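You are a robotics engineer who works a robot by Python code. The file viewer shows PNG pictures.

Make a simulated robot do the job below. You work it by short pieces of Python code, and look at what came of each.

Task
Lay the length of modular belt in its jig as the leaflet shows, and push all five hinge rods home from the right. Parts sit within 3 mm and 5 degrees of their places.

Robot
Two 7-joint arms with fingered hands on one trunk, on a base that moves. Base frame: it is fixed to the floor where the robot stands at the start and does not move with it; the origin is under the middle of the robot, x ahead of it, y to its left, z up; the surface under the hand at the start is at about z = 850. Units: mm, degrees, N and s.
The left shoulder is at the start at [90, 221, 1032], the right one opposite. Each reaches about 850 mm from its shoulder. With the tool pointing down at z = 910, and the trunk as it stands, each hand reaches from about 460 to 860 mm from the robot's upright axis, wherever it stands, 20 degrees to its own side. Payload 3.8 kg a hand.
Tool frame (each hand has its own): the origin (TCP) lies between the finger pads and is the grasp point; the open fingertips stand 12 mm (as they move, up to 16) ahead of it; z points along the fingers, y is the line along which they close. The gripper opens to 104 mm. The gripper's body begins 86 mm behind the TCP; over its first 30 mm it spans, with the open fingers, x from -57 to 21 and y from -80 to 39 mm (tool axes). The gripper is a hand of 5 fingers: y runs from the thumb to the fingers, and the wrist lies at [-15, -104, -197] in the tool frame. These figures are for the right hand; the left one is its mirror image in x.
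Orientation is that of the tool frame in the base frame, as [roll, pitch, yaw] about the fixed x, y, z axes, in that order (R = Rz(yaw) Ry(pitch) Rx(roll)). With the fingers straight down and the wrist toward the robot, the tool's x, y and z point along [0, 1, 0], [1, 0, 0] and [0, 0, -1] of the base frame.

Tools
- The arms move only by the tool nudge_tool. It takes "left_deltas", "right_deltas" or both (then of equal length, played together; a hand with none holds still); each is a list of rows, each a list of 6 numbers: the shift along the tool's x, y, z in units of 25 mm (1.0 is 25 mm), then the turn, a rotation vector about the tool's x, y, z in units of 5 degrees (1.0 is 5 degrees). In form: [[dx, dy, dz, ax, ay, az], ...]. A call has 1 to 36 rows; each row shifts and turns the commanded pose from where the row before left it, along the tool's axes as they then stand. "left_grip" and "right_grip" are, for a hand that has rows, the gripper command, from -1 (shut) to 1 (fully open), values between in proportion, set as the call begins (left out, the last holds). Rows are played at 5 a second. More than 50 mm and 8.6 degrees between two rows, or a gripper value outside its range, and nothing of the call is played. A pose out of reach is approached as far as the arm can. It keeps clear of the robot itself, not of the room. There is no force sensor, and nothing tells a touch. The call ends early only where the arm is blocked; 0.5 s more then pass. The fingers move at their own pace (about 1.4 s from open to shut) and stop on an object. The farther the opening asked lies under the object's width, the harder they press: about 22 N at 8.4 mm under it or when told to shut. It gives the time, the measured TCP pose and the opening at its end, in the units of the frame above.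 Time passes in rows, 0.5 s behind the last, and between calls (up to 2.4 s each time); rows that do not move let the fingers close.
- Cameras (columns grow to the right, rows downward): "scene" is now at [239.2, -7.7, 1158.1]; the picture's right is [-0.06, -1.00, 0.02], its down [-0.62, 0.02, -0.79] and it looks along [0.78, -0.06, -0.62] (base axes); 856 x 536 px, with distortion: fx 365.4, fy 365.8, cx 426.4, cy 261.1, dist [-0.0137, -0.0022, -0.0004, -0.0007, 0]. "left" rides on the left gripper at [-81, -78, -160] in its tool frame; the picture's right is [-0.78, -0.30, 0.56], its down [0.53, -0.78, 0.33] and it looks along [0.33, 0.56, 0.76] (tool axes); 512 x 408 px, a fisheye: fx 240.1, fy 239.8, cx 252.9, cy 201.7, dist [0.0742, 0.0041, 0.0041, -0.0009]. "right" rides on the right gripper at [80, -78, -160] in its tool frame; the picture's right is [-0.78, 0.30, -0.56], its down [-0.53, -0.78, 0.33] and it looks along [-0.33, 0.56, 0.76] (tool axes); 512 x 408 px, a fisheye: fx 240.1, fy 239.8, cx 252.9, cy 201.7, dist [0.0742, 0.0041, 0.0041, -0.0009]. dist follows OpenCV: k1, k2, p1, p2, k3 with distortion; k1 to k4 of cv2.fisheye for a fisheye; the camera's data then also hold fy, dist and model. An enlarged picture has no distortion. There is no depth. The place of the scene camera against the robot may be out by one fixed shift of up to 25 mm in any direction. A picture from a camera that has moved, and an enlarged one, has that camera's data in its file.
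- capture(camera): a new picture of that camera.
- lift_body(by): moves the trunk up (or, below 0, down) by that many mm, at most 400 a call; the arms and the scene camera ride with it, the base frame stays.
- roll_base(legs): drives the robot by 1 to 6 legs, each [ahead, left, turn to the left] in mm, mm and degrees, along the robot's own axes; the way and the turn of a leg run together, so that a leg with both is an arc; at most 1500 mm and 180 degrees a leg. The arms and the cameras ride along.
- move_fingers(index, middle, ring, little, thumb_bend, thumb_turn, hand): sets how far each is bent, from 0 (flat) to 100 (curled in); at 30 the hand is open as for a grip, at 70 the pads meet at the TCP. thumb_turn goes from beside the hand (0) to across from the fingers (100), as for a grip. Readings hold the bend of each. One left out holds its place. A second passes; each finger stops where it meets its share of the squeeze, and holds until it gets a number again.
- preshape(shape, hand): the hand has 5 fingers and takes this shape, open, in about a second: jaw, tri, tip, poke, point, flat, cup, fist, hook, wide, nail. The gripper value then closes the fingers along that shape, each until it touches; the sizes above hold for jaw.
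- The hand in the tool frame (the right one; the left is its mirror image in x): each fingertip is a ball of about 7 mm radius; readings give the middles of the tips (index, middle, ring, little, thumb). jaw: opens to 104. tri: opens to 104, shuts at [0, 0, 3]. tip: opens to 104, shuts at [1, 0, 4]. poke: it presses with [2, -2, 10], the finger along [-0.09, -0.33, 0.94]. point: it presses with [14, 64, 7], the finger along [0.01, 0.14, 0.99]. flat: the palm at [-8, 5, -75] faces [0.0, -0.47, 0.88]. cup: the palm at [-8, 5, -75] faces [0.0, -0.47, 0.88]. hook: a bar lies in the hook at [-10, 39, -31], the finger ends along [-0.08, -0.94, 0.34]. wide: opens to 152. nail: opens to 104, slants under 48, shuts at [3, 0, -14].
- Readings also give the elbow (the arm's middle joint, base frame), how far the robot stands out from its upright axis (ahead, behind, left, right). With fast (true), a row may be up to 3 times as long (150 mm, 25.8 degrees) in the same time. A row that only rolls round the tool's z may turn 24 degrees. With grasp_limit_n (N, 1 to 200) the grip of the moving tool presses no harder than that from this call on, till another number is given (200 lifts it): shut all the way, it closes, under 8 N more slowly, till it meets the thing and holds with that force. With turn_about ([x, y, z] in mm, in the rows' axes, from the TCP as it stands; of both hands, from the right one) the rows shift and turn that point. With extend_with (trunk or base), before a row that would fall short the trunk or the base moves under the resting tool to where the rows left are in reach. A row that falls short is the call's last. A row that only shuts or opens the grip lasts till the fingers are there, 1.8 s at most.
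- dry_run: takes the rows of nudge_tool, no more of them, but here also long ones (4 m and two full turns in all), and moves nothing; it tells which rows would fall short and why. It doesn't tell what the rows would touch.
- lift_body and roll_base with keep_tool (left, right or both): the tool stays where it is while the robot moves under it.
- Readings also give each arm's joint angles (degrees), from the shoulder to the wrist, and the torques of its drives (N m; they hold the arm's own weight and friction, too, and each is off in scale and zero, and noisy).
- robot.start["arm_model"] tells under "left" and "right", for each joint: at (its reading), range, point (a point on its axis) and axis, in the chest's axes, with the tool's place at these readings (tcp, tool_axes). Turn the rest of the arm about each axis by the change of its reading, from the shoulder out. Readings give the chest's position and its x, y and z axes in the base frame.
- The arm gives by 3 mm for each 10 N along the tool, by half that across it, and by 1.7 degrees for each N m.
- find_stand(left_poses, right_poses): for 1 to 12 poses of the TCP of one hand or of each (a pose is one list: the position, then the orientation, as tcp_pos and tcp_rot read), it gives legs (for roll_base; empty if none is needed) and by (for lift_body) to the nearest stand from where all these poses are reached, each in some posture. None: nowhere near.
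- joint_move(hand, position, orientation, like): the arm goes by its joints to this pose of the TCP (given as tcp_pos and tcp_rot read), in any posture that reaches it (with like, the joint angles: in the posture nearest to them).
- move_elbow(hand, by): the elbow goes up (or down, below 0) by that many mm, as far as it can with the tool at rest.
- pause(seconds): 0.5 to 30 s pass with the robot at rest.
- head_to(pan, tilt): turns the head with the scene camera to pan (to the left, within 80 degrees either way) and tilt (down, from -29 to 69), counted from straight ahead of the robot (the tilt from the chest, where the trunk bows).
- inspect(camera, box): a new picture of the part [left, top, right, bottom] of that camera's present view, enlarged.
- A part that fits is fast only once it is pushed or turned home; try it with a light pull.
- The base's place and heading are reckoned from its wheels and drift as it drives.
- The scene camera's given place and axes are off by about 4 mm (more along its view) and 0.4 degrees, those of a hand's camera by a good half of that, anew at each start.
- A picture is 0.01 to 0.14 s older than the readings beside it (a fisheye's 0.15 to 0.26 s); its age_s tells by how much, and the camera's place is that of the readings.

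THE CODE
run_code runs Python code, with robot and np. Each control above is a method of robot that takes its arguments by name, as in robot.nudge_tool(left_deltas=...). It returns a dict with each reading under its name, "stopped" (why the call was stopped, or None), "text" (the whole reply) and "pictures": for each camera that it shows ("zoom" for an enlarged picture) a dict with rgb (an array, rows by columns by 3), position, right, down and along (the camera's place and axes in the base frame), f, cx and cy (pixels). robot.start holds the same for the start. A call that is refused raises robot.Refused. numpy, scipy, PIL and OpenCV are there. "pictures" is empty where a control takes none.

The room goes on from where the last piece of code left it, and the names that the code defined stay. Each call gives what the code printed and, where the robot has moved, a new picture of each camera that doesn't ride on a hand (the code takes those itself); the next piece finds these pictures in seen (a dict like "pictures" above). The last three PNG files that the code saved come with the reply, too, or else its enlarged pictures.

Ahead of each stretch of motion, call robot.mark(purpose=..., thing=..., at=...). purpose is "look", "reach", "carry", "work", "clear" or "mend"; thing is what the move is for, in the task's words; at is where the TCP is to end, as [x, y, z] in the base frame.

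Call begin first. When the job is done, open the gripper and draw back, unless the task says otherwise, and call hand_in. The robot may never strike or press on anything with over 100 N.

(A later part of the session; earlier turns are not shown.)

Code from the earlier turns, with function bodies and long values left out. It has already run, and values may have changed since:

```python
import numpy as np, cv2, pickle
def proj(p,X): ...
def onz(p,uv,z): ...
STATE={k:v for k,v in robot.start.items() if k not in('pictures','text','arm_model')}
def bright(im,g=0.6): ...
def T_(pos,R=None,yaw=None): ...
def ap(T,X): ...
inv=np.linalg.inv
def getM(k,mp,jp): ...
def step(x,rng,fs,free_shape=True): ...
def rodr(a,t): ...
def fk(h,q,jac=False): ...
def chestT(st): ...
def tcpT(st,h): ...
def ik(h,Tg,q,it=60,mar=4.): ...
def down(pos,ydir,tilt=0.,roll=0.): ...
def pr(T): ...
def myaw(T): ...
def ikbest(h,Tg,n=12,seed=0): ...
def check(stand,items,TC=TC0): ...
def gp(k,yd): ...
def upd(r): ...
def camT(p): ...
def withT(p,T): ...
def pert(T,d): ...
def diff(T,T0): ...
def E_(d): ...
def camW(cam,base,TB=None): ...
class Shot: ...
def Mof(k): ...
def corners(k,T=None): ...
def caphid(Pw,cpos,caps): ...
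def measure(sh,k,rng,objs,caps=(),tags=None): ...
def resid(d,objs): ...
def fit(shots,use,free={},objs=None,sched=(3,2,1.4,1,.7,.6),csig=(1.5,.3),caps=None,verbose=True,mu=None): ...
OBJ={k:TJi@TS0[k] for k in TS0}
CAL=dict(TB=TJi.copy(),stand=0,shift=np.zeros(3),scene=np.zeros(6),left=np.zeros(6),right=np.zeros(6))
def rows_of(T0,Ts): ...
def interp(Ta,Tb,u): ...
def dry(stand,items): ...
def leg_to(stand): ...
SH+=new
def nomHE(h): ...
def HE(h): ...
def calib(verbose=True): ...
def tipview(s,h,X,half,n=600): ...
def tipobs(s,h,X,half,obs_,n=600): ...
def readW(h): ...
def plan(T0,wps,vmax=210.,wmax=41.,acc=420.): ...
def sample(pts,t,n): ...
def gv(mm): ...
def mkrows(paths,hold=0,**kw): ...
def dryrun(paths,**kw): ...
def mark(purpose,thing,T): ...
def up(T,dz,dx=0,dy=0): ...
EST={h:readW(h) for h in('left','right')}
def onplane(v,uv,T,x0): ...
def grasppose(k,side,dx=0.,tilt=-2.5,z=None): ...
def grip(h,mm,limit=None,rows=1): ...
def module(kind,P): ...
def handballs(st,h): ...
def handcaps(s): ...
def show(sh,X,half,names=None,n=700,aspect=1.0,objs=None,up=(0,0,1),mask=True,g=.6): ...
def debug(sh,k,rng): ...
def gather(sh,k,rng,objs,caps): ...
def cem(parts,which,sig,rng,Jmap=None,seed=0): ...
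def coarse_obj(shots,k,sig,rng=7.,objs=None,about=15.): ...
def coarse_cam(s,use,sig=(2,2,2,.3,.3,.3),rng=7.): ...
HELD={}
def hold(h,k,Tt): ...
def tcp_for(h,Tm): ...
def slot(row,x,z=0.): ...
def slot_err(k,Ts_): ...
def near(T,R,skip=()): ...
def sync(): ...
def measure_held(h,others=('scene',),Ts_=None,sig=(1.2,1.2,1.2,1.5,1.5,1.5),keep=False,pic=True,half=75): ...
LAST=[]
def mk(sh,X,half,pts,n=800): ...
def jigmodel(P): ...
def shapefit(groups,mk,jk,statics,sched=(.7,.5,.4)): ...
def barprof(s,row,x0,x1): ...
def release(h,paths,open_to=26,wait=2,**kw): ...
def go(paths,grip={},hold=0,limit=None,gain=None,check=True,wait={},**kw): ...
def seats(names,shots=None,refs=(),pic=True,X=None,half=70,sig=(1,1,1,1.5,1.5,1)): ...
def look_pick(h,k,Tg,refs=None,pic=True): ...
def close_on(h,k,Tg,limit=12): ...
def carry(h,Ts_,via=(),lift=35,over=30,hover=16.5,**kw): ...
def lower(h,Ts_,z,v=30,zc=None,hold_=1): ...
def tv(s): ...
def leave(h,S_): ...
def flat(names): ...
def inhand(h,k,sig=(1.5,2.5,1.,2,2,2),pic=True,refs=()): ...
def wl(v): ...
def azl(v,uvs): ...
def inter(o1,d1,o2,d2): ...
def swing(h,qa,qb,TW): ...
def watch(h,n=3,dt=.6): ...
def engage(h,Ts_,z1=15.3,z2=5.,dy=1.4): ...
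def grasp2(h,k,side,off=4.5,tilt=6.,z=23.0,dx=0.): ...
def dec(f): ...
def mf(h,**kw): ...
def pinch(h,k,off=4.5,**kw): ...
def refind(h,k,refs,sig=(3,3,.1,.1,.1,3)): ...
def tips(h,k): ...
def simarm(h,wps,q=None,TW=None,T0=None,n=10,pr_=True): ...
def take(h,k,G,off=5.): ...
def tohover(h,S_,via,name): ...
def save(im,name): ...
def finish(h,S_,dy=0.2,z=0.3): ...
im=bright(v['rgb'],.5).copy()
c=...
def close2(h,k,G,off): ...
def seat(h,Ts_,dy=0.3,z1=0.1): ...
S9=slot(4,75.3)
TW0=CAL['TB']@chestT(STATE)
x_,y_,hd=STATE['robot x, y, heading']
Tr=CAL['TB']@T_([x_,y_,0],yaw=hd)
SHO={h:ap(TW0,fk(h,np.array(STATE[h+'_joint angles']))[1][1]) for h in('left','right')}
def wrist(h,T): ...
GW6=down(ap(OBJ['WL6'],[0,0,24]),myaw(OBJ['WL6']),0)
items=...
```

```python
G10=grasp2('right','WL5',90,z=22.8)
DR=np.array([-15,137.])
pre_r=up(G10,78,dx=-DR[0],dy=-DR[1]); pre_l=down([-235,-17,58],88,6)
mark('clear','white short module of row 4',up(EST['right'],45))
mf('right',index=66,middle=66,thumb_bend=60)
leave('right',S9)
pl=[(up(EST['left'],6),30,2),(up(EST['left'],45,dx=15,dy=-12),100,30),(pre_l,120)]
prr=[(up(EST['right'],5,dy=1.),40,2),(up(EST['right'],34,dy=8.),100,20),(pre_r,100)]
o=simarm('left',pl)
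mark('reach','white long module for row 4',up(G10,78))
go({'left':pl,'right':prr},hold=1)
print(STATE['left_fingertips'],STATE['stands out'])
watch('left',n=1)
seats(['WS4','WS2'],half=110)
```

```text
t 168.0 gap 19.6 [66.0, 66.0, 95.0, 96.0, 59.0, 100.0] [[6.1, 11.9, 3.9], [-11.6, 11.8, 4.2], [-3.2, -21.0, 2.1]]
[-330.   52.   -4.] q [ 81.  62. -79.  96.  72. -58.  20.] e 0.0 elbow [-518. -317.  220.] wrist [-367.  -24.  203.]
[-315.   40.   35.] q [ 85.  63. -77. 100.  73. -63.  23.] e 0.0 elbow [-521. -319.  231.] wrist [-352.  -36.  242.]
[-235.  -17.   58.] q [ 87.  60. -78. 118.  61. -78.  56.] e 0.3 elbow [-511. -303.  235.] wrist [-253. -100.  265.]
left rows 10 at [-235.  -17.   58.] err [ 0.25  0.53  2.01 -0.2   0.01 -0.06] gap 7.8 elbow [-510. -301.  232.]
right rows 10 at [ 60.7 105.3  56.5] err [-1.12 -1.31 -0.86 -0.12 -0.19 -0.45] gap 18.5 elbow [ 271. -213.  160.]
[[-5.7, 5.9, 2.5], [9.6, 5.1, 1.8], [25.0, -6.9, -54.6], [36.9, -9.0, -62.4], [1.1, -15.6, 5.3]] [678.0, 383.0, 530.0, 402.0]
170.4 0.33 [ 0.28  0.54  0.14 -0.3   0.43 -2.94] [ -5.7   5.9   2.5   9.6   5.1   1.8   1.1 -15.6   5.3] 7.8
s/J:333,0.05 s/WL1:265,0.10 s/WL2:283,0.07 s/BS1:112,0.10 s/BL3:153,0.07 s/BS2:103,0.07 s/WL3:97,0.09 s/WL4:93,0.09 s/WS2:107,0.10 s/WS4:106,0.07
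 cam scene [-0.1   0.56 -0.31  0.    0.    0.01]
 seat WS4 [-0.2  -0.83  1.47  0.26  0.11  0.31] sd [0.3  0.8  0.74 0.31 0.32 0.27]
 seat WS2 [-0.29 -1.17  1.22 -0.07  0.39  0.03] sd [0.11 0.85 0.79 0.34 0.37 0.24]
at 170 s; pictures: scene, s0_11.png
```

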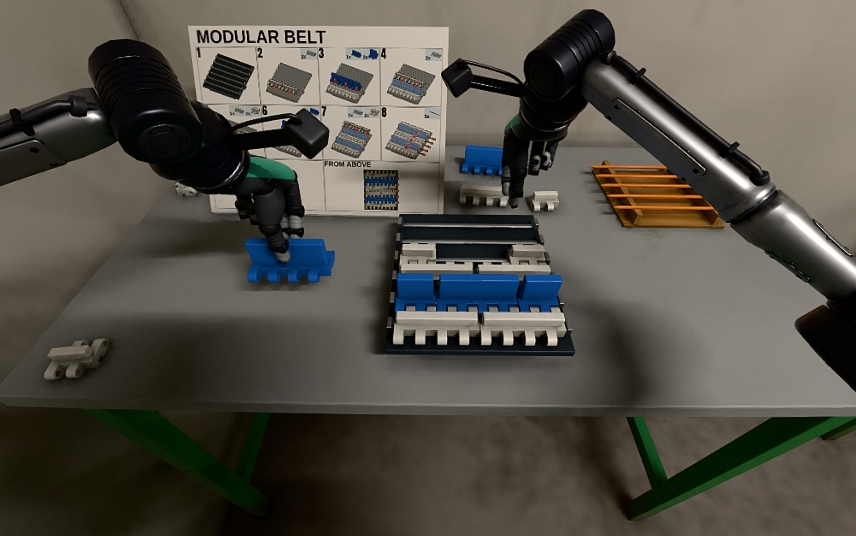

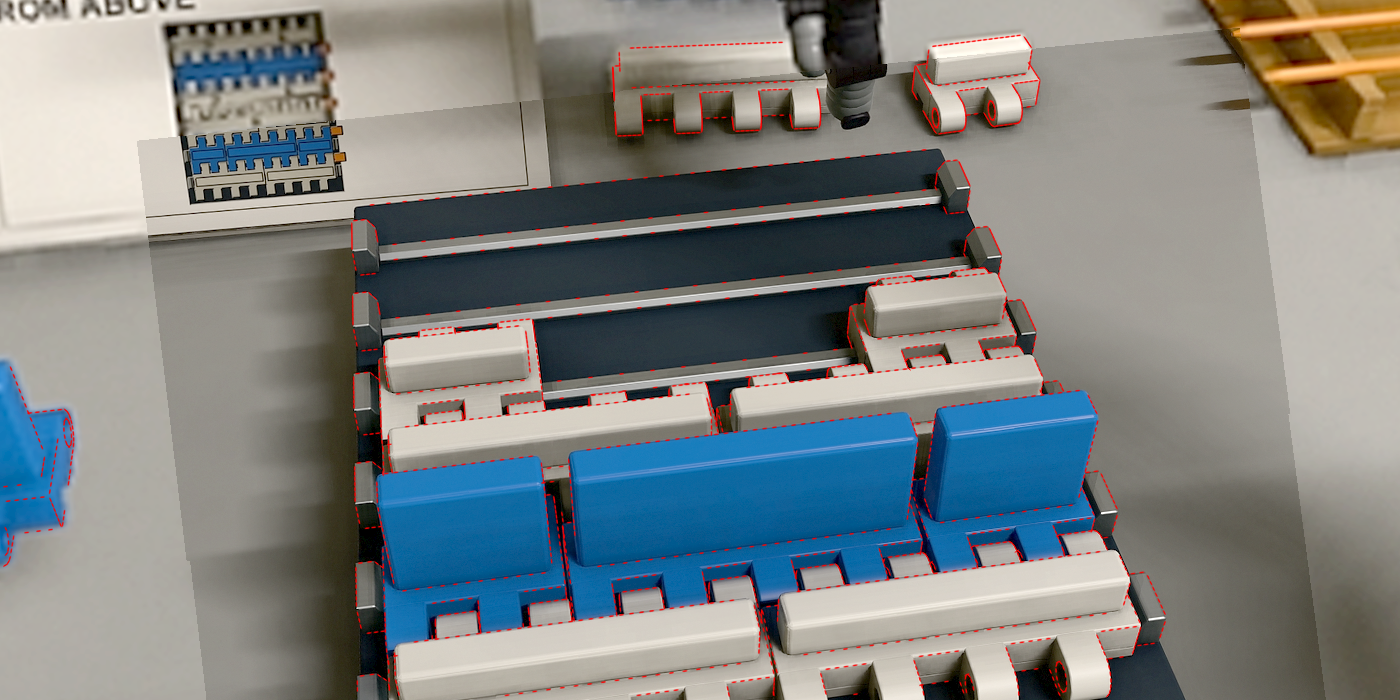

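```python
flat(['WS4','WS2'])
mark('look','table edge and jig before driving closer',EST['right'])
r=upd(robot.head_to(pan=0,tilt=55))
s=Shot('scene'); print(s.T[:3,3])
c=s.cams()[0]; im=cv2.resize(bright(c['rgb'],.5),None,fx=2,fy=2,interpolation=cv2.INTER_CUBIC)
for y_,z_,col in((-170,-45,(255,255,0)),(-170-137,-45,(255,0,0)),(-170-137,-150,(0,255,0)),(-170-137,-480,(0,200,255))):
    for p in proj(c,[[x_,y_,z_] for x_ in np.arange(-500,400,20)]): cv2.circle(im,tuple(np.round(p*2).astype(int)),2,col,-1)
save(im,'edge.png')
```

```text
[ -58.98 -369.76  340.99]
Traceback (most recent call last):
  File "code121", line 5, in <module>
    c=s.cams()[0]; im=cv2.resize(bright(c['rgb'],.5),None,fx=2,fy=2,interpolation=cv2.INTER_CUBIC)
      ~~~~~~~~^^^
IndexError: list index out of range
at 172 s; pictures: scene
```

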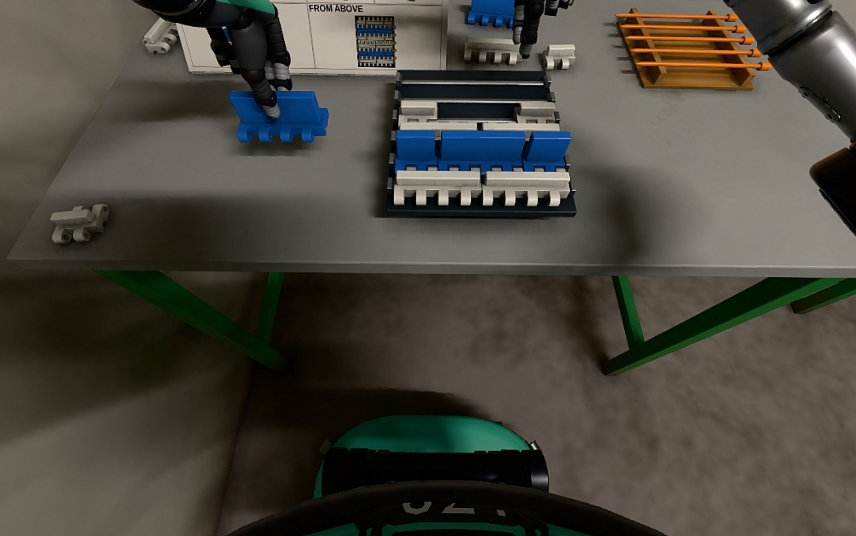

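```python
c=withT(seen['scene'],s.T)
for uv in([432,450],[432,483],[432,416],[325,452],[547,452],[432,272]):
    print(uv,[np.round(onz(c,np.array([uv]),z_)[0][:2]).tolist() for z_ in(150,-45,-150,-480,-650)])
```

```text
[432, 450] [[-57.0, -369.0], [-54.0, -368.0], [-53.0, -367.0], [-49.0, -365.0], [-46.0, -364.0]]
[432, 483] [[-56.0, -382.0], [-54.0, -395.0], [-53.0, -401.0], [-48.0, -422.0], [-46.0, -433.0]]
[432, 416] [[-57.0, -354.0], [-54.0, -338.0], [-53.0, -329.0], [-49.0, -302.0], [-47.0, -288.0]]
[325, 452] [[-106.0, -370.0], [-155.0, -371.0], [-181.0, -371.0], [-263.0, -372.0], [-305.0, -372.0]]
[547, 452] [[-3.0, -369.0], [54.0, -368.0], [85.0, -368.0], [182.0, -367.0], [231.0, -366.0]]
[432, 272] [[-57.0, -277.0], [-55.0, -181.0], [-54.0, -130.0], [-51.0, 31.0], [-49.0, 114.0]]
at 172 s; pictures: none, as the robot has not moved
```

```python
leg=leg_to((Tr[0,3]+DR[0],Tr[1,3]+DR[1],90.)); print(leg)
mark('reach','white long module for row 4',up(G10,78))
r=upd(robot.roll_base(legs=[leg])); print(r['text'][:300]); print(STATE['robot x, y, heading'],STATE['left_finger_gap'])
print(CAL.keys(),CAL['stand'],len(CAL['TBs']),len(SH))
print('##',dec(calib)); print(dec(Shot.__init__)); print(dec(camW))
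```

```text
[137.0, 14.7, -0.24]
time_s: 173.5
left_tcp_pos: [858.1, 136.3, 955.8]
left_tcp_rot: [-173.9, 0.1, 64.5]
left_finger_gap: 7.8
left_shape: fingers
left_bend: [71.0, 71.0, 95.0, 96.0, 70.0, 100.0]
left_fingertips: [[-5.7, 5.9, 2.5], [9.6, 5.1, 1.8], [25.0, -6.9, -54.6], [36.9, -9.0, -62.4], [1.1, -15.6, 5.3]]
left_joint a
[324.0, 164.5, -23.2] 7.8
dict_keys(['TB', 'stand', 'shift', 'scene', 'left', 'right', 'TBs', 'nom', 'scale']) 1 2 17
## 
 ('left', 'right') get_ite h swap m0 swap get_ite for_ite ->h, h; nomHE h (1) map_add jump_ba end_for pop_top swap ->h; CAL 'nom' []=; 
 sorted set <fn> make_fu SH get_ite (0) (1) (1) ->stands; stands get_ite k swap m0 swap get_ite for_ite ->k, k; CAL 'TBs' [] .get|self k CAL 'TB' [] (2) map_add jump_ba end_for pop_top swap ->k; ->TB0; 
 TB0 stands 0 [] [] (2, 3) [] ->z0; 
 TB0 stands z0 t3 <fn> make_fu set_fun ->un; 
 (False,) un t1 <fn> make_fu set_fun set_fun ->f; 
 np .r_ CAL 'scene' [] CAL 'left' [] CAL 'right' [] CAL 'shift' [] 0 0 np .zeros|self 3 len stands (1) * (1) t7 [] ->x0; 
 least_squares f, x0 'soft_l1' 2 ('loss', 'f_scale') (4) ->s_; un s_ .x (1) unpack_ ->c, sc; ->TBs; CAL .update|self c (1) pop_top TBs CAL 'TBs' []=; TBs CAL 'stand' [] [] CAL 'TB' []=; sc CAL 'scale' []=; 
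 verbose to_bool if? 
 hasattr s_ 'J' (2) to_bool if? np .sqrt|self np .diag|self inv s_ .J .T s_ .J @ (1) (1) (1) jump_fo np .sqrt|self np .diag|self inv s_ .jac .T s_ .jac @ (1) (1) (1) ->sd; 
 verbose 1 bool(>) if? f s_ .x True (2) pop_top 
 print 'scale %%: %.2f +- %.2f' sc, sd 21 [] t2 % 'z' CAL 'TB' [] (2, 3) [] sd 22 [] (4) pop_top print 'left' c 'left' [] sd 6 12 binary_ (3) pop_top print 'right' c 'right' [] sd 12 18 binary_ (3) pop_top print 'scene' c 'scene' [] c 'shift' [] (3) pop_top return_ 
 return_ swap pop_top 
 swap ->h; reraise swap pop_top 
 swap ->k; reraise

 cam, s store_a robot .capture|self cam ('camera',) (1) 'pictures' [] cam [] s store_a dict STATE (1) s store_a l0 s store_a CAL 'stand' [] s store_a 
 camW cam, s .base (2) s store_a s .T .copy|self (0) s store_a None s store_a s .z s store_a return_

 TB if? CAL 'TB' [] jump_fo TB ->TB; 
 camT base (1) ->T; 
 cam 'scene' bool(==) if? T .copy|self (0) ->T, T; None 3 s2 3 t2 copy copy [] CAL 'shift' [] += swap swap []=; 
 TB, T @ E_ CAL cam [] (1) @ return_
at 173 s; pictures: scene
```

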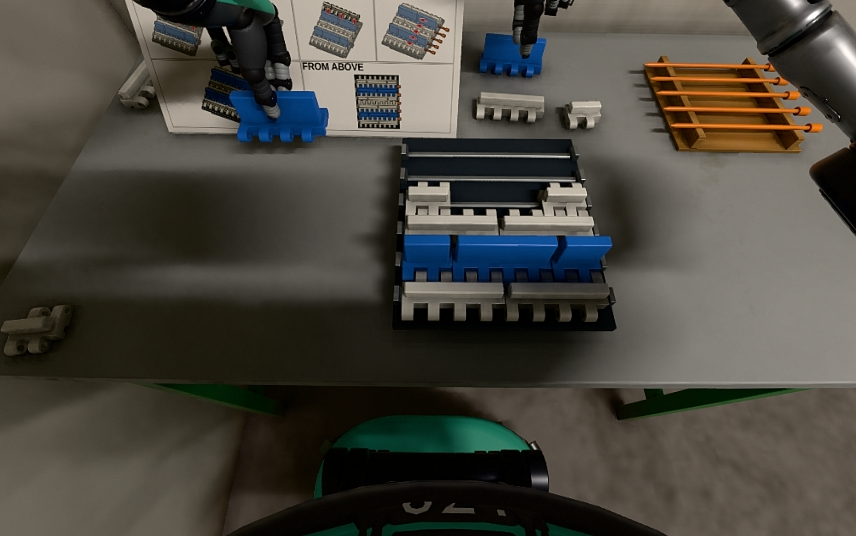

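```python
def restand(refs):
    CAL['stand']+=1; CAL['TBs'][CAL['stand']]=CAL['TB'].copy()
    for h in EST: EST[h]=readW(h)
    sync(); out=[]
    for cam,ref in refs.items():
        s=Shot(cam)
        if out:  # carry over the correction found by the first camera
            s.T=Dc@s.T; s.T0=s.T.copy()
        for j in ref: s.cover(corners(j),tile=(214,134) if cam=='scene' else (135,135))
        T0=s.T.copy(); c=coarse_cam(s,ref,sig=(4,4,1.5,.3,.3,.5) if not out else (2,2,2,.3,.3,.3)); fit([s],ref,sched=(1,.7,.5,.4))
        print(cam,'score %.2f'%c[1],diff(s.T,s.T0))
        if not out:
            D=s.T@inv(T0); Dc=T_([0,0,0],yaw=myaw(D)); Dc[:2,3]=s.T[:2,3]-(Dc[:3,:3]@T0[:3,3])[:2]
        out.append(s)
    return out
ss=restand({'scene':['J','WL1','WL2','BS1','BL3','BS2','WL3','WL4','WS2','WS4','WL5','WS3','WS1'],'right':['J','WL5','BL2','WS3','WS4','WL4'],'left':['J','WS2','WL3','WL6','WS1']})
save(np.hstack([show(ss[0],[0,50,0],200,n=600,aspect=1.),show(ss[1],[60,230,-30],150,n=600,aspect=1.),show(ss[2],[-100,40,0],120,n=600,aspect=1.)]),'re.png')
```

```text
s/J:379,0.05 s/WL1:304,0.09 s/WL2:334,0.11 s/BS1:124,0.08 s/BL3:171,0.09 s/BS2:108,0.07 s/WL3:150,0.09 s/WL4:162,0.08 s/WS2:122,0.12 s/WS4:114,0.24 s/WL5:221,0.06 s/WS3:174,0.10 s/WS1:207,0.12
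 cam scene [-0.92  0.7  -0.31  0.02  0.01  0.02]
scene score 0.35 [-0.92  0.7  -0.31  0.02  0.01  0.02]
r/J:112,0.23 r/WL5:300,0.10 r/BL2:167,0.13 r/WS3:97,0.18 r/WS4:86,0.46 r/WL4:54,0.16
 cam right [ 2.05  3.11 -1.89 -0.24  0.11 -0.02]
right score 0.15 [ 2.05  3.11 -1.89 -0.24  0.11 -0.02]
l/J:115,0.09 l/WS2:158,0.11 l/WL3:98,0.23
 cam left [-0.15  1.37 -0.47  0.02  0.01  0.01]
left score 0.18 [-0.15  1.37 -0.47  0.02  0.01  0.01]
at 173 s; pictures: re_12.png
```

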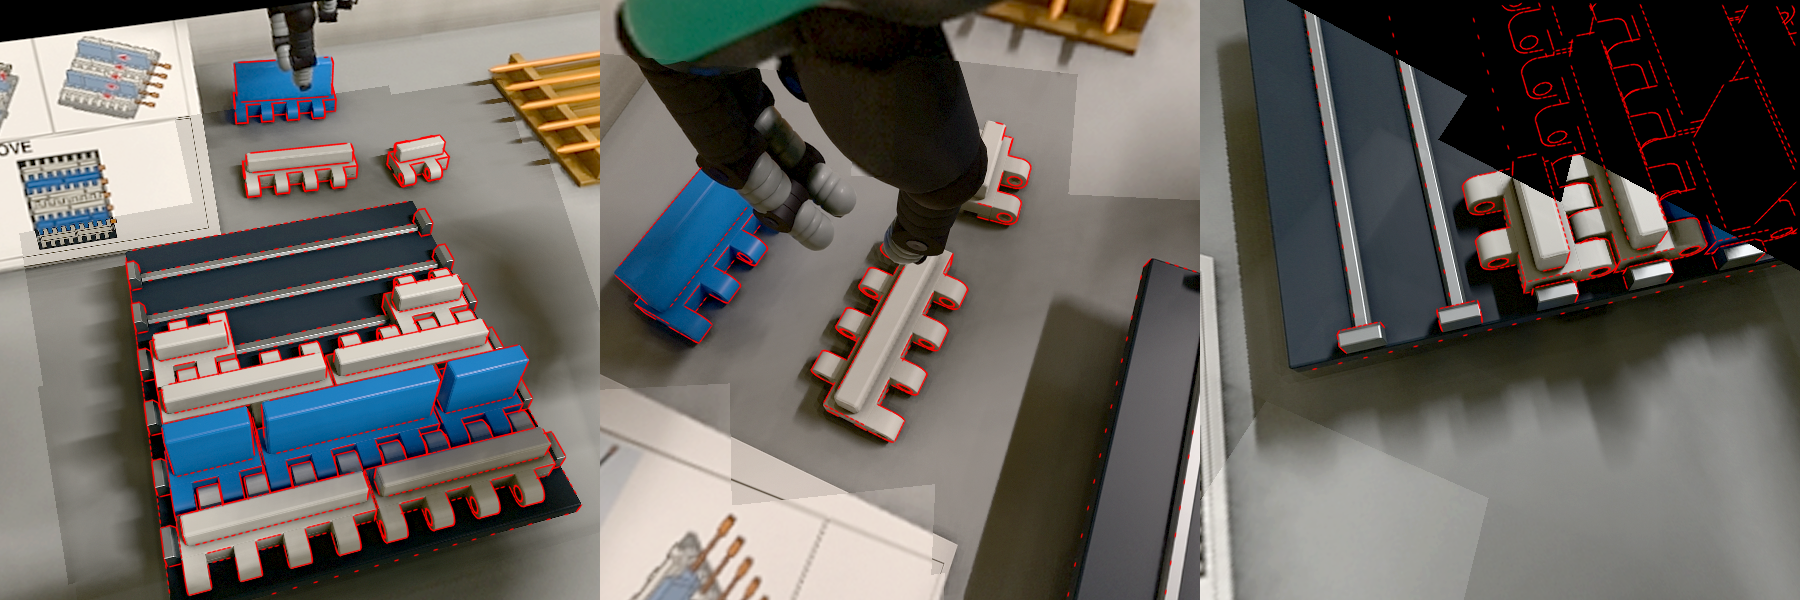

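```python
ss[0].cover(corners('BL2'),tile=(214,134))
ref=['J','WL1','WL2','BS1','BL3','BS2','WL3','WL4','WS2','WS4','WL5','WS3','WS1','BL2']
fr={k:[2,2,.15,.1,.1,2] for k in('WL5','WS3','BL2','WS1')}; fr['WS4']=[.5,.3,.2,.2,.2,.5]
old={k:OBJ[k].copy() for k in fr}
fit(ss,ref,free=fr,sched=(1,.7,.5,.4))
for k in fr: print(k,diff(OBJ[k],old[k]),pr(OBJ[k]))
for s in ss: print(s.cam,diff(s.T,camW(s.cam,s.base)))
```

```text
s/J:380,0.06 s/WL1:304,0.09 s/WL2:334,0.11 s/BS1:125,0.08 s/BL3:172,0.09 s/BS2:107,0.07 s/WL3:151,0.09 s/WL4:160,0.08 s/WS2:117,0.12 s/WS4:133,0.08 s/WL5:221,0.06 s/WS3:177,0.09 s/WS1:206,0.11 s/BL2:217,0.10 r/J:112,0.24 r/WL3:12,0.26 r/WL4:53,0.18 r/WS2:53,0.17 r/WS4:86,0.29 r/WL5:295,0.07 r/WS3:98,0.09 r/BL2:167,0.11 l/J:109,0.11 l/BS1:14,0.24 l/WL3:99,0.20 l/WS2:159,0.10 l/WL5:297,0.40 l/WS3:195,0.31 l/BL2:129,0.30
 cam scene [-1.02  0.72 -0.42  0.03 -0.    0.01]
 cam right [ 2.35  2.74 -1.95 -0.18  0.16  0.01]
 cam left [-0.02  2.04 -0.51 -0.15  0.04 -0.03]
WL5 [-0.03 -0.08  0.12 -0.02  0.02  0.03] [46.7, 229.3, -44.7, -0.0, 0.0, -5.3]
WS3 [-0.08 -0.23  0.16  0.03 -0.    0.15] [152.7, 214.8, -44.6, 0.0, -0.0, 3.4]
BL2 [-0.03 -0.17  0.12  0.01  0.    0.05] [58.8, 335.9, -44.8, 0.0, 0.0, -8.1]
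WS1 [ 0.32  0.09  0.05 -0.   -0.01  0.1 ] [-495.6, -121.8, -44.8, 0.0, -0.0, 7.5]
WS4 [ 0.42  0.47  0.04 -0.05 -0.04  0.07] [75.5, 19.2, 0.5, -0.1, -0.0, 0.1]
scene [-1.02  0.72 -0.42  0.03 -0.    0.01]
right [ 1.31  3.45 -1.95 -0.18  0.16  0.02]
left [-1.02  2.71 -0.51 -0.15  0.04 -0.01]
at 173 s; pictures: 1519_zoom.png
```

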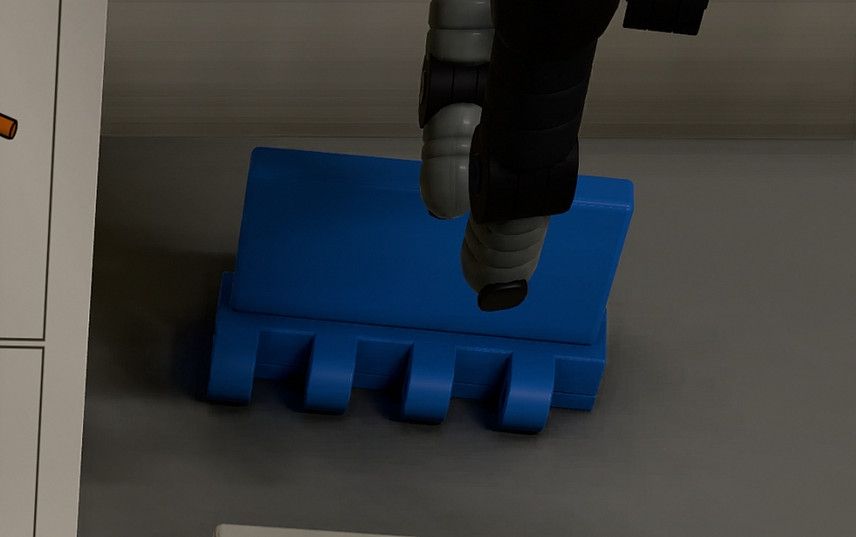

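```python
flat(['WS4']); SH+=ss; calib()
for s in ss: print(s.cam,diff(s.T,camW(s.cam,s.base)))
EST['right']=ss[1].T@inv(HE('right')); EST['left']=ss[2].T@inv(HE('left')); sync()
print(diff(EST['right'],readW('right')),diff(EST['left'],readW('left')))
G10=grasp2('right','WL5',90,z=22.4,off=5.)
mf('right',index=72,middle=72,thumb_bend=48)
mark('reach','white long module for row 4',G10)
go({'right':[(up(G10,25),100,8),(G10,50)]},hold=2,limit=16)
look_pick('right','WL5',G10); tips('right','WL5')
```

```text
scale %: -0.00 +- 0.06 z -895.5485474939255 0.3863695335334245
left [4.45 2.6  3.37 0.09 0.15 0.05] [0.32 0.3  0.46 0.04 0.03 0.05]
right [ 0.46  0.07  0.14 -0.25  0.26  0.11] [0.34 0.31 0.47 0.04 0.03 0.05]
scene [-1.22  1.02  1.79  0.19 -0.29 -0.42] [12.02  3.61 -8.38]
scene [-0.66 -0.59 -0.24  0.02 -0.   -0.01]
right [ 1.54  0.68 -1.31 -0.17  0.13 -0.01]
left [-0.64  0.15 -0.32 -0.14  0.04 -0.03]
[ 1.11  1.53 -1.7  -0.23  0.06 -0.05] [-0.77 -0.97 -0.61 -0.14  0.08  0.09]
t 174.3 gap 24.5 [72.0, 72.0, 95.0, 96.0, 58.0, 100.0] [[6.0, 1.8, 1.3], [-11.1, 2.4, 1.1], [-5.1, -35.5, 2.6]]
right rows 9 at [ 45.7 242.8 -21.8] err [-0.02  1.66  2.57  0.28 -0.23 -0.18] gap 24.6 elbow [261. -89. 127.]
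r/WL5:222,0.08 r/WS3:94,0.09 r/BL2:145,0.10
 cam right [-0.52 -3.24  0.37  0.09 -0.02  0.02]
 score 0.23 tcp vision-est [-0.45 -1.75  1.55  0.32 -0.23 -0.09] tcp-grasp [-0.45 -1.75  1.55  0.32 -0.23 -0.09]
tips in module frame [[-8.5, 13.2, 22.9], [8.4, 15.0, 24.2], [2.5, -24.1, 25.3]]
at 176 s; pictures: scene, g4_13.png
```

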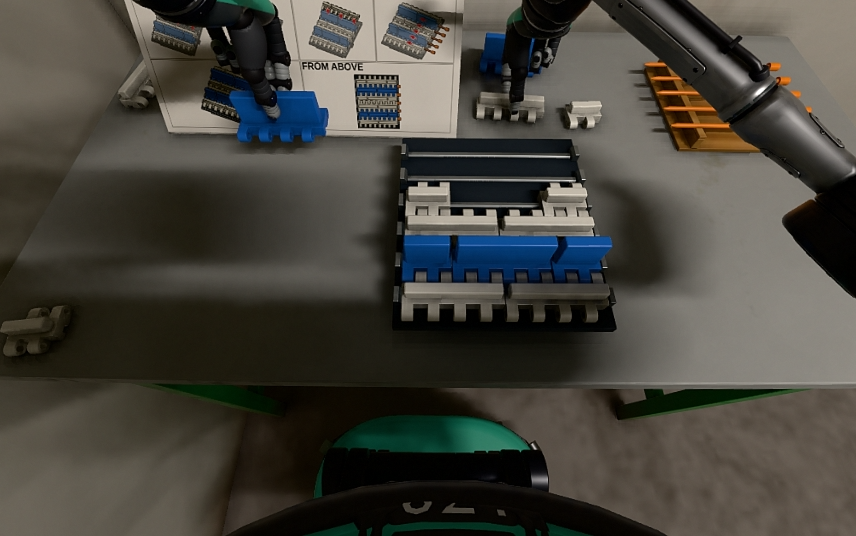

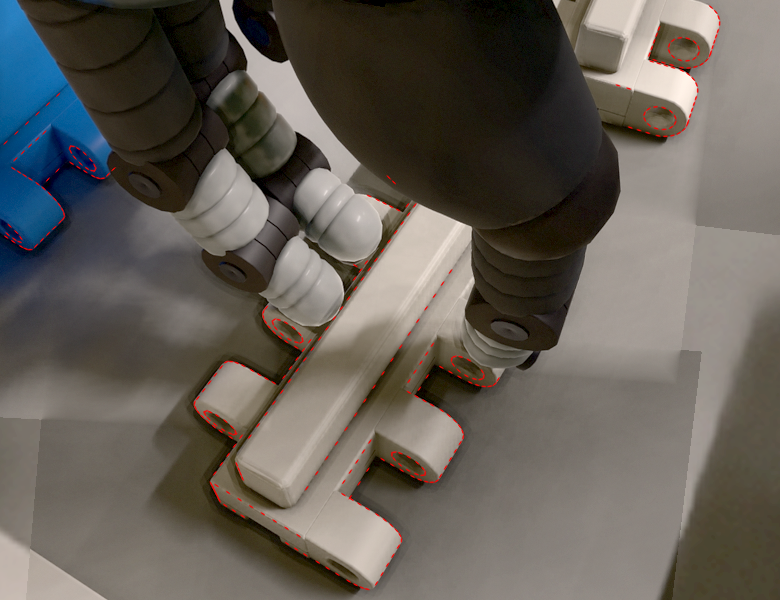

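```python
go({'right':[(up(G10,-0.3,dy=-1.),12)]},hold=1)
close2('right','WL5',G10,6.)
```

```text
right rows 3 at [ 45.7 241.8 -22.1] err [ 0.19  3.19  0.07 -0.27  0.33 -0.18] gap 24.5 elbow [261. -89. 127.]
r/WL5:221,0.10 r/WS3:98,0.08 r/BL2:140,0.08
 cam right [-1.07 -2.86  0.17  0.03  0.01  0.06]
 score 0.25 tcp vision-est [ 0.14 -0.03 -0.01 -0.16  0.31 -0.09] tcp-grasp [ 0.14 -1.03 -0.31 -0.16  0.31 -0.09]
tips in module frame [[-7.9, 14.3, 21.0], [8.9, 15.8, 22.2], [3.1, -23.3, 23.7]]
t 178.4 gap 8.1 [71.0, 71.0, 95.0, 96.0, 70.0, 100.0] [[4.5, 5.1, 2.8], [-10.9, 5.0, 2.3], [-2.4, -16.5, 4.7]]
r/WL5:209,0.08
 cam right [ 0.  0. -0.  0. -0.  0.]
 score 0.33 moved [-0.17  0.42 -0.88  0.01  0.31  1.09] in hand [-1.88 -3.32 23.9 ] [71.0, 71.0, 95.0, 96.0, 70.0, 100.0]
tips in module frame [[-6.2, 10.8, 20.1], [9.2, 10.4, 20.6], [0.3, -11.1, 20.5]]
fingers pushed back 2.2 [47.1, 235.7, -45.5, -0.0, 0.3, -4.2]
at 178 s; pictures: scene, h6_14.png
```

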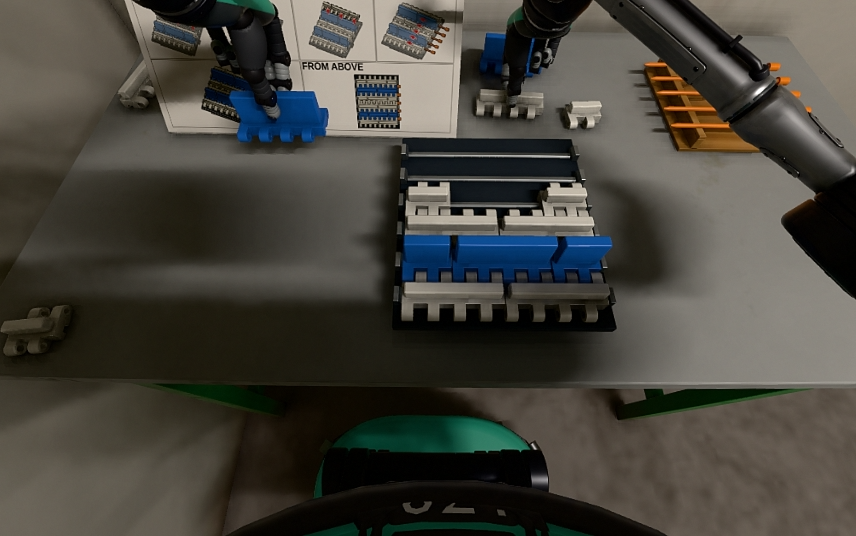

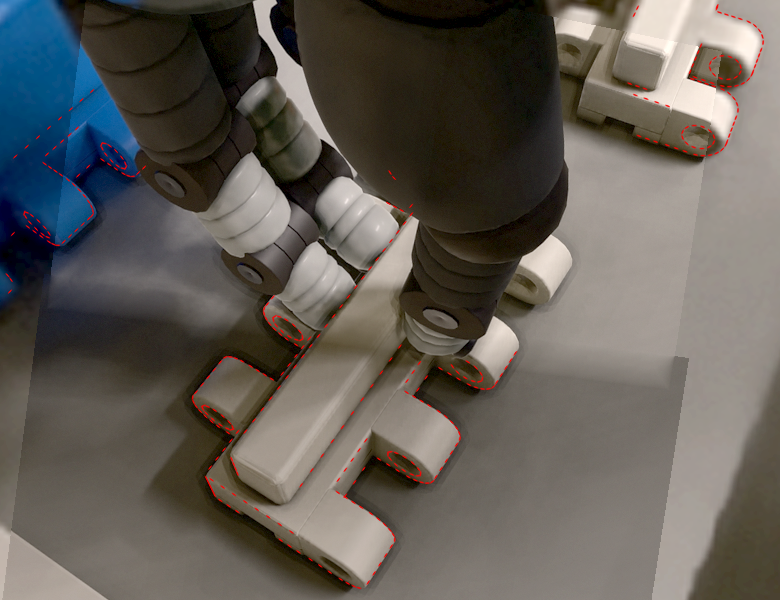

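```python
S10=slot(4,0.1); mark('carry','white long module to row 4',tcp_for('right',S10))
go({'right':[(up(EST['right'],9),25)]},hold=2)
watch('right',n=1); tips('right','WL5')
save(show(LAST[0],OBJ['WL5'][:3,3],30,n=100),'x.png')
```

```text
right rows 5 at [ 45.9 241.7 -13.1] err [-1.02  2.43 -0.43 -0.11  0.02 -0.09] gap 7.7 elbow [260. -88. 131.]
179.5 0.30 [ 0.83  0.19 -0.11  0.66 -0.2   2.89] [  4.5   5.1   2.8  -9.8   5.6   1.2  -1.6 -15.5   3.6] 7.7
tips in module frame [[-5.7, 10.0, 20.2], [8.6, 11.1, 21.6], [1.0, -10.4, 21.3]]
at 180 s; pictures: scene, x_15.png
```

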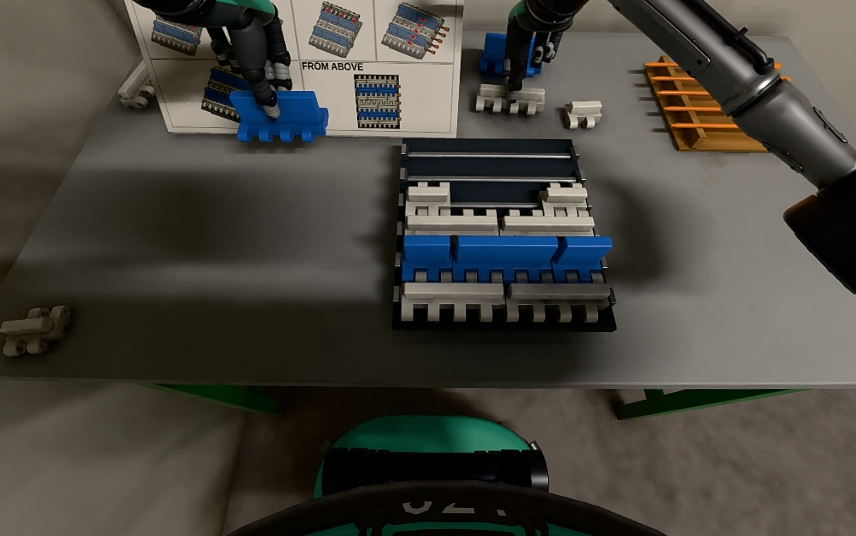

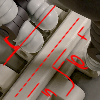

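```python
def tohover(h,S_,via,name,start=True):
    Tp=tcp_for(h,S_); mark('carry',name,Tp)
    path=([(up(EST[h],6),30,2)] if start else [])+via+[(up(Tp,35,dy=6),None,7),(up(Tp,24,dy=2.5),80,3),(up(Tp,18.5,dy=2.5),40)]
    go({h:path},hold=2); print(STATE[h+'_fingertips'])
    assert STATE[h+'_finger_gap']>4,'lost it'
Tp=tcp_for('right',S10)
tohover('right',S10,[(up(EST['right'],70,dy=-15,dx=-3),110,35),(up(Tp,42,dx=5,dy=45),150,25)],'white long module to row 4',start=False)
sh=measure_held('right',Ts_=S10,others=('scene',),half=65)
```

```text
right rows 14 at [-0.9 26.9 41.9] err [ 0.91  2.46  0.06  0.07 -0.05  0.06] gap 7.6 elbow [ 316. -126.  125.]
[[4.5, 5.1, 2.8], [-9.8, 5.6, 1.2], [-24.7, -6.7, -54.1], [-35.7, -8.0, -61.1], [-1.6, -15.5, 3.6]]
r/J:164,0.09 r/WL1:261,0.10 r/WL2:253,0.07 r/WL3:236,0.10 r/WL4:195,0.11 r/WS2:145,0.09 r/WS4:24,0.06 r/BL3:223,0.09 r/BS1:126,0.13 r/BS2:109,0.10 r/WL5:212,0.10 s/J:320,0.06 s/WL1:297,0.09 s/WL2:336,0.08 s/WL3:159,0.08 s/WL4:151,0.08 s/WS2:122,0.10 s/WS4:117,0.06 s/BL3:173,0.08 s/BS1:125,0.11 s/BS2:106,0.07 s/WL5:237,0.06
 cam right [-0.28 -2.92 -0.49  0.23 -0.07 -0.  ]
 cam scene [-0.74 -0.54 -0.1   0.02 -0.01 -0.02]
scores 0.22 0.36 tcp vision-est [-0.44 -1.45  0.03  0.28 -0.08 -0.01] 
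 slip in hand [-0.02  0.32  0.4  -0.24 -0.35  0.71] sd [0.05 0.09 0.12 0.18 0.11 0.07]
   laid WL3 x -49.94 [ 0.01  0.29  0.37 -0.06  0.06  0.13]
   laid WL4 x 50.36 [ 0.21  0.32  0.34 -0.07 -0.04 -0.01]
   laid WS2 x -75.34 [-0.34 -0.22  0.52  0.19  0.01 -0.06]
   laid WS4 x 75.57 [0.27 0.28 0.49 0.11 0.   0.08]
 module - slot [ 0.07  2.7  18.1   0.56 -0.51 -0.66]
at 182 s; pictures: scene, p1_16.png
```

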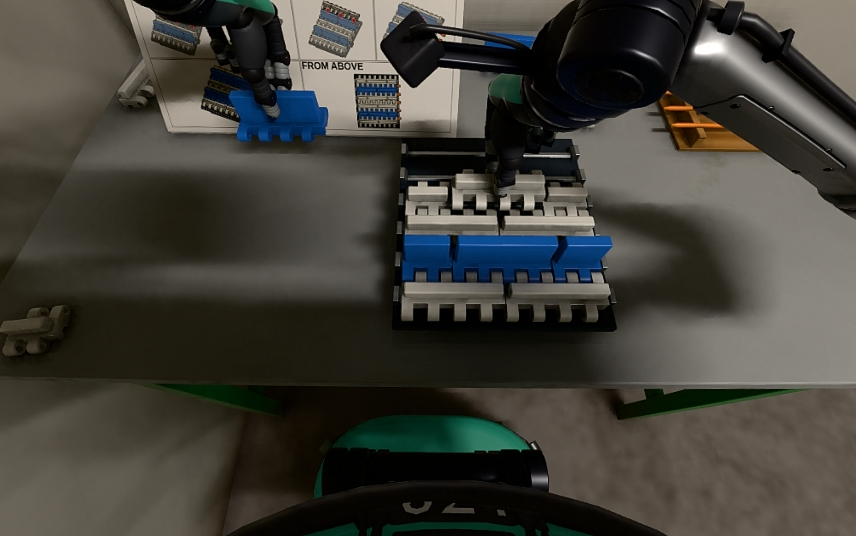

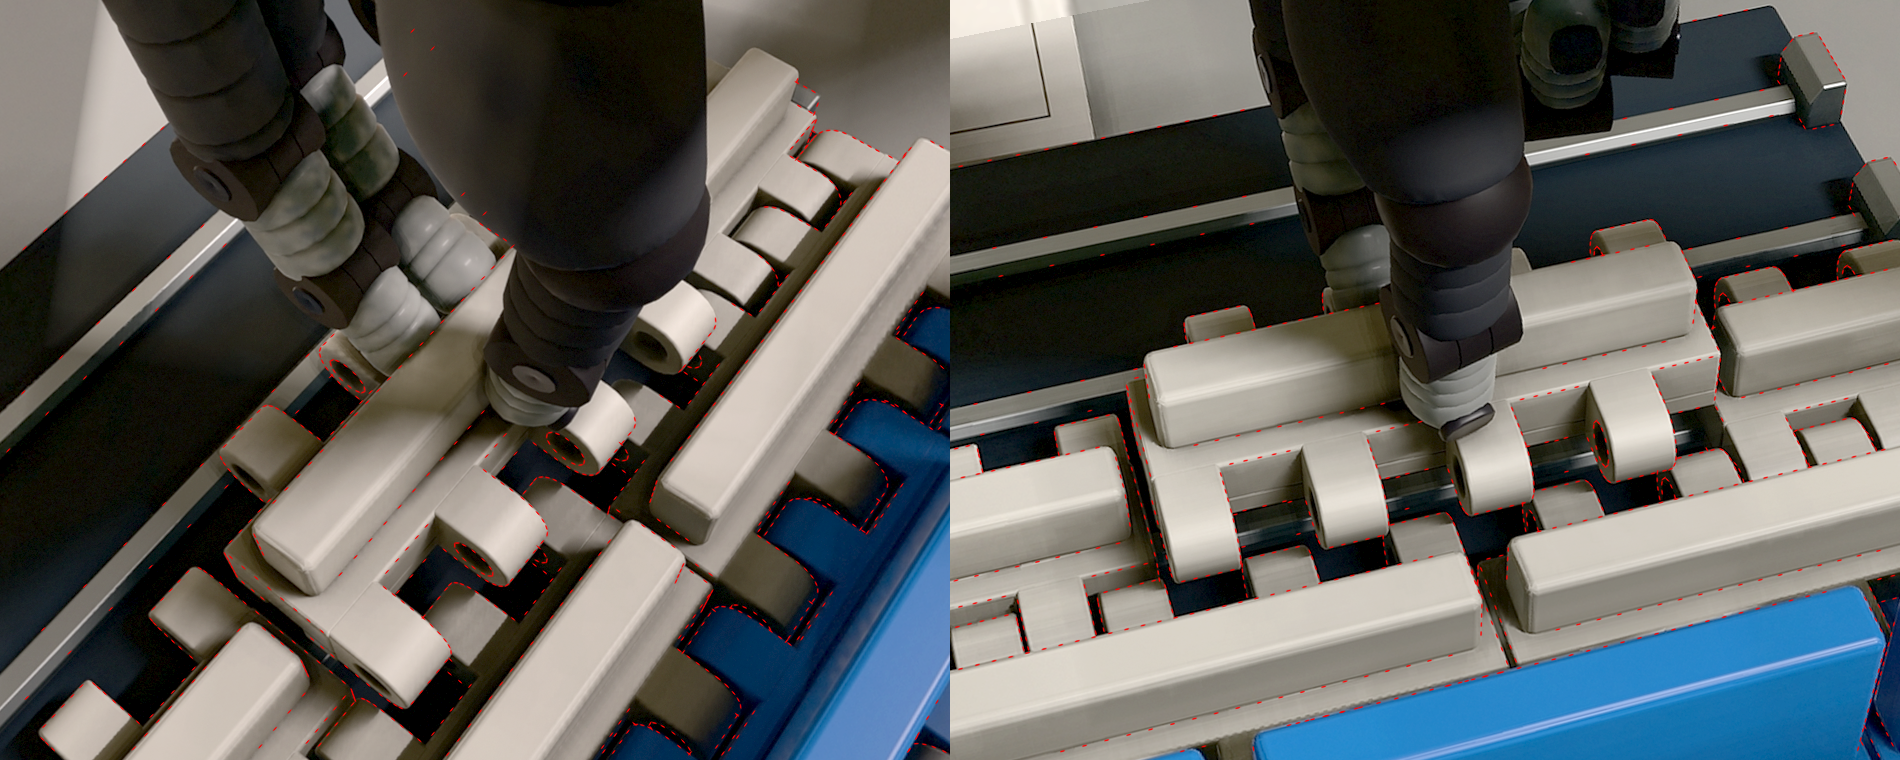

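```python
engage('right',S10,dy=1.6)
sh=measure_held('right',Ts_=S10,others=('scene',),half=65)
```

```text
right rows 8 at [-0.8 25.7 28.8] err [-0.39  2.38  0.84 -0.51  0.02  0.3 ] gap 7.6 elbow [ 318. -130.  121.]
r/J:161,0.09 r/WL1:252,0.11 r/WL2:225,0.08 r/WL3:234,0.09 r/WL4:183,0.09 r/WS2:149,0.07 r/WS4:28,0.05 r/BL3:199,0.10 r/BS1:113,0.11 r/BS2:96,0.11 r/WL5:177,0.07 s/J:316,0.06 s/WL1:295,0.10 s/WL2:337,0.08 s/WL3:144,0.11 s/WL4:142,0.08 s/WS2:123,0.08 s/WS4:126,0.07 s/BL3:174,0.07 s/BS1:124,0.10 s/BS2:106,0.07 s/WL5:172,0.07
 cam right [-0.09 -0.55 -0.58 -0.17 -0.03  0.11]
 cam scene [-0.76 -0.48 -0.11  0.01 -0.02 -0.01]
scores 0.25 0.26 tcp vision-est [ 0.09 -0.1  -0.46 -0.39  0.02  0.2 ] 
 slip in hand [-0.1   0.05 -0.09 -0.07 -0.15  0.11] sd [0.05 0.09 0.13 0.18 0.13 0.07]
   laid WL3 x -49.94 [ 0.01  0.24  0.37 -0.2   0.03  0.11]
   laid WL4 x 50.34 [ 0.19  0.25  0.36 -0.21 -0.01 -0.04]
   laid WS2 x -75.34 [-0.34 -0.25  0.56  0.28  0.03 -0.11]
   laid WS4 x 75.56 [0.26 0.3  0.52 0.16 0.02 0.1 ]
 module - slot [ 0.2   1.3   4.65 -0.32 -0.14  0.1 ]
at 184 s; pictures: scene, p2_17.png
```

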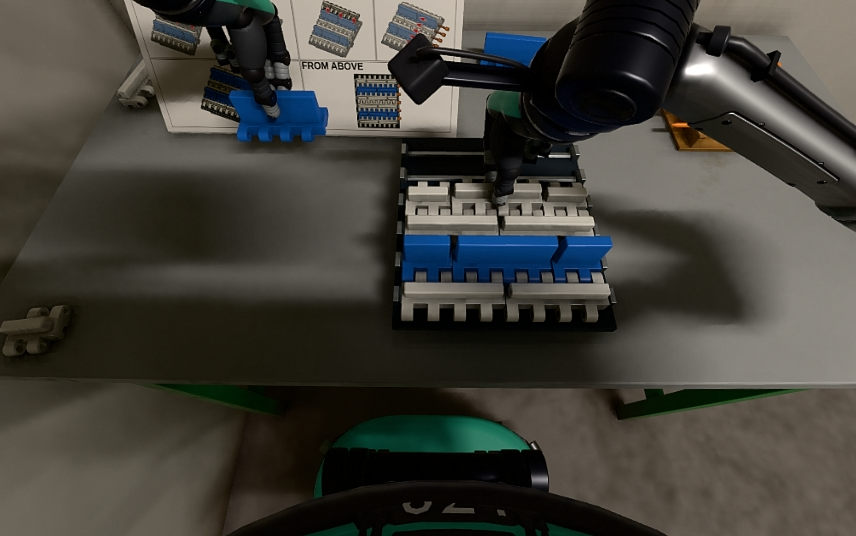

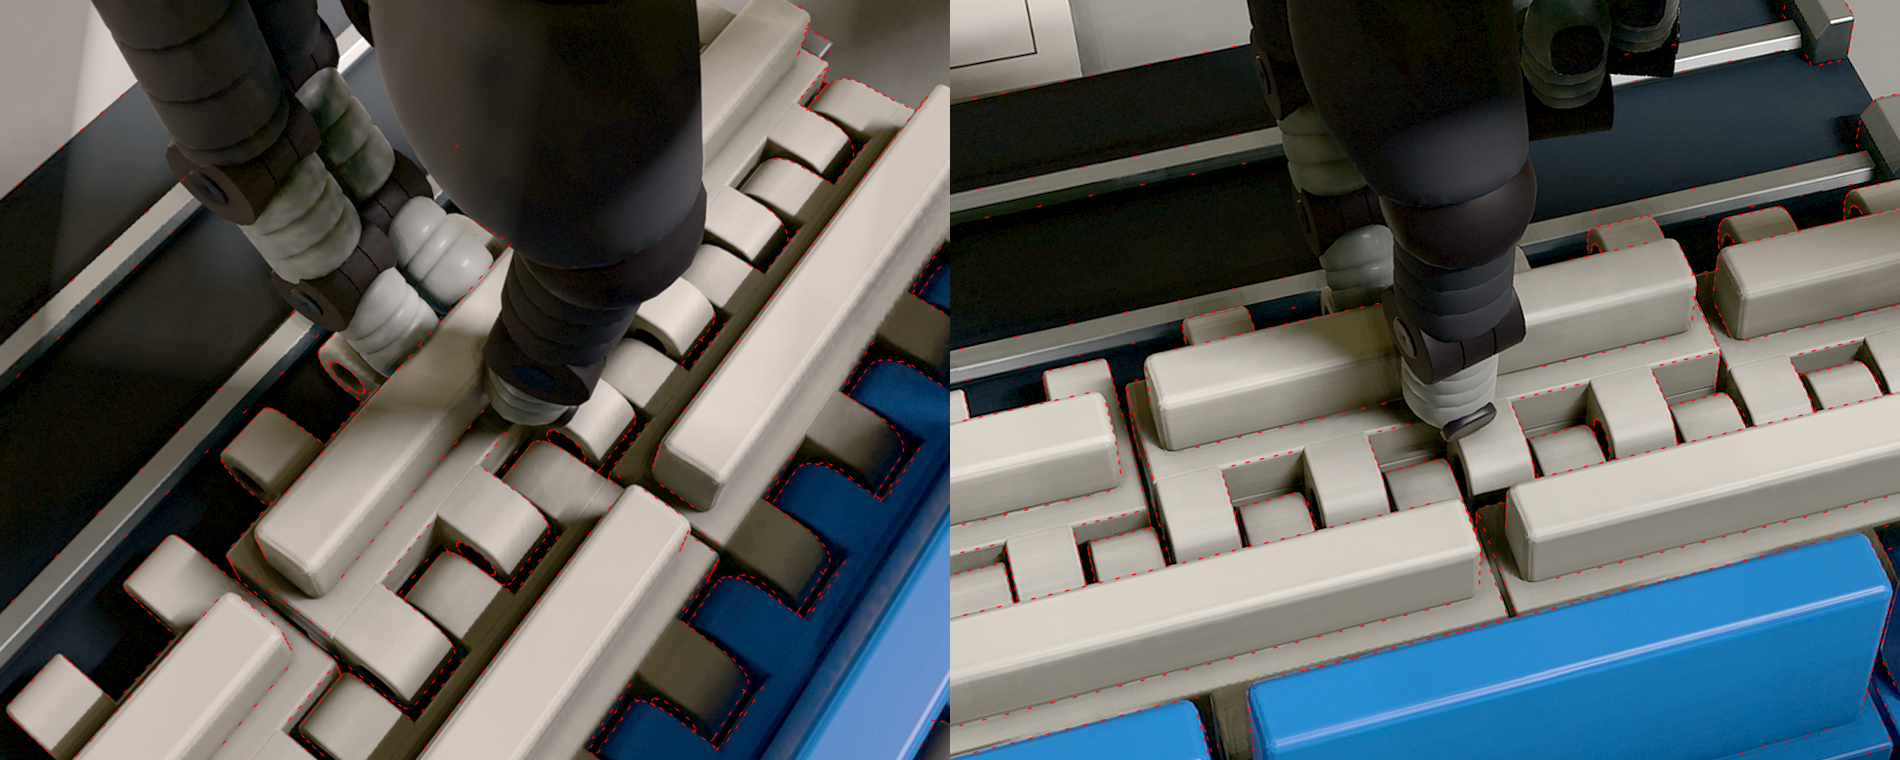

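```python
SH.append(sh[0])
seat('right',S10,dy=0.3)
sh=measure_held('right',Ts_=S10,others=('scene',),half=65,keep=True)
```

```text
right rows 7 at [-0.9 24.4 23.8] err [-0.34  2.85  1.63 -0.04 -0.12  0.09] gap 7.6 elbow [ 319. -132.  117.]
r/J:157,0.08 r/WL1:260,0.11 r/WL2:209,0.08 r/WL3:237,0.10 r/WL4:176,0.09 r/WS2:149,0.07 r/WS4:29,0.05 r/BL3:214,0.11 r/BS1:122,0.15 r/BS2:107,0.15 r/WL5:137,0.08 s/J:311,0.07 s/WL1:298,0.09 s/WL2:341,0.08 s/WL3:152,0.10 s/WL4:149,0.07 s/WS2:122,0.10 s/WS4:127,0.08 s/BL3:171,0.08 s/BS1:125,0.11 s/BS2:105,0.10 s/WL5:153,0.07
 cam right [-0.37 -1.26 -0.07  0.11 -0.09  0.08]
 cam scene [-0.68 -0.51 -0.08  0.01 -0.01 -0.  ]
scores 0.26 0.38 tcp vision-est [-0.29  0.28  0.81  0.12 -0.12  0.12] 
 slip in hand [ 0.2  -0.47 -0.1   0.8   0.3  -0.01] sd [0.06 0.11 0.16 0.19 0.13 0.08]
   laid WL3 x -49.90 [ 0.05  0.23  0.34 -0.22 -0.01  0.1 ]
   laid WL4 x 50.30 [ 0.15  0.19  0.46 -0.37 -0.   -0.06]
   laid WS2 x -75.31 [-0.31 -0.26  0.6   0.32  0.04 -0.12]
   laid WS4 x 75.53 [0.23 0.28 0.53 0.14 0.05 0.09]
 module - slot [-0.41  0.17  1.05 -0.69  0.14  0.11]
at 186 s; pictures: scene, p3_18.png
```

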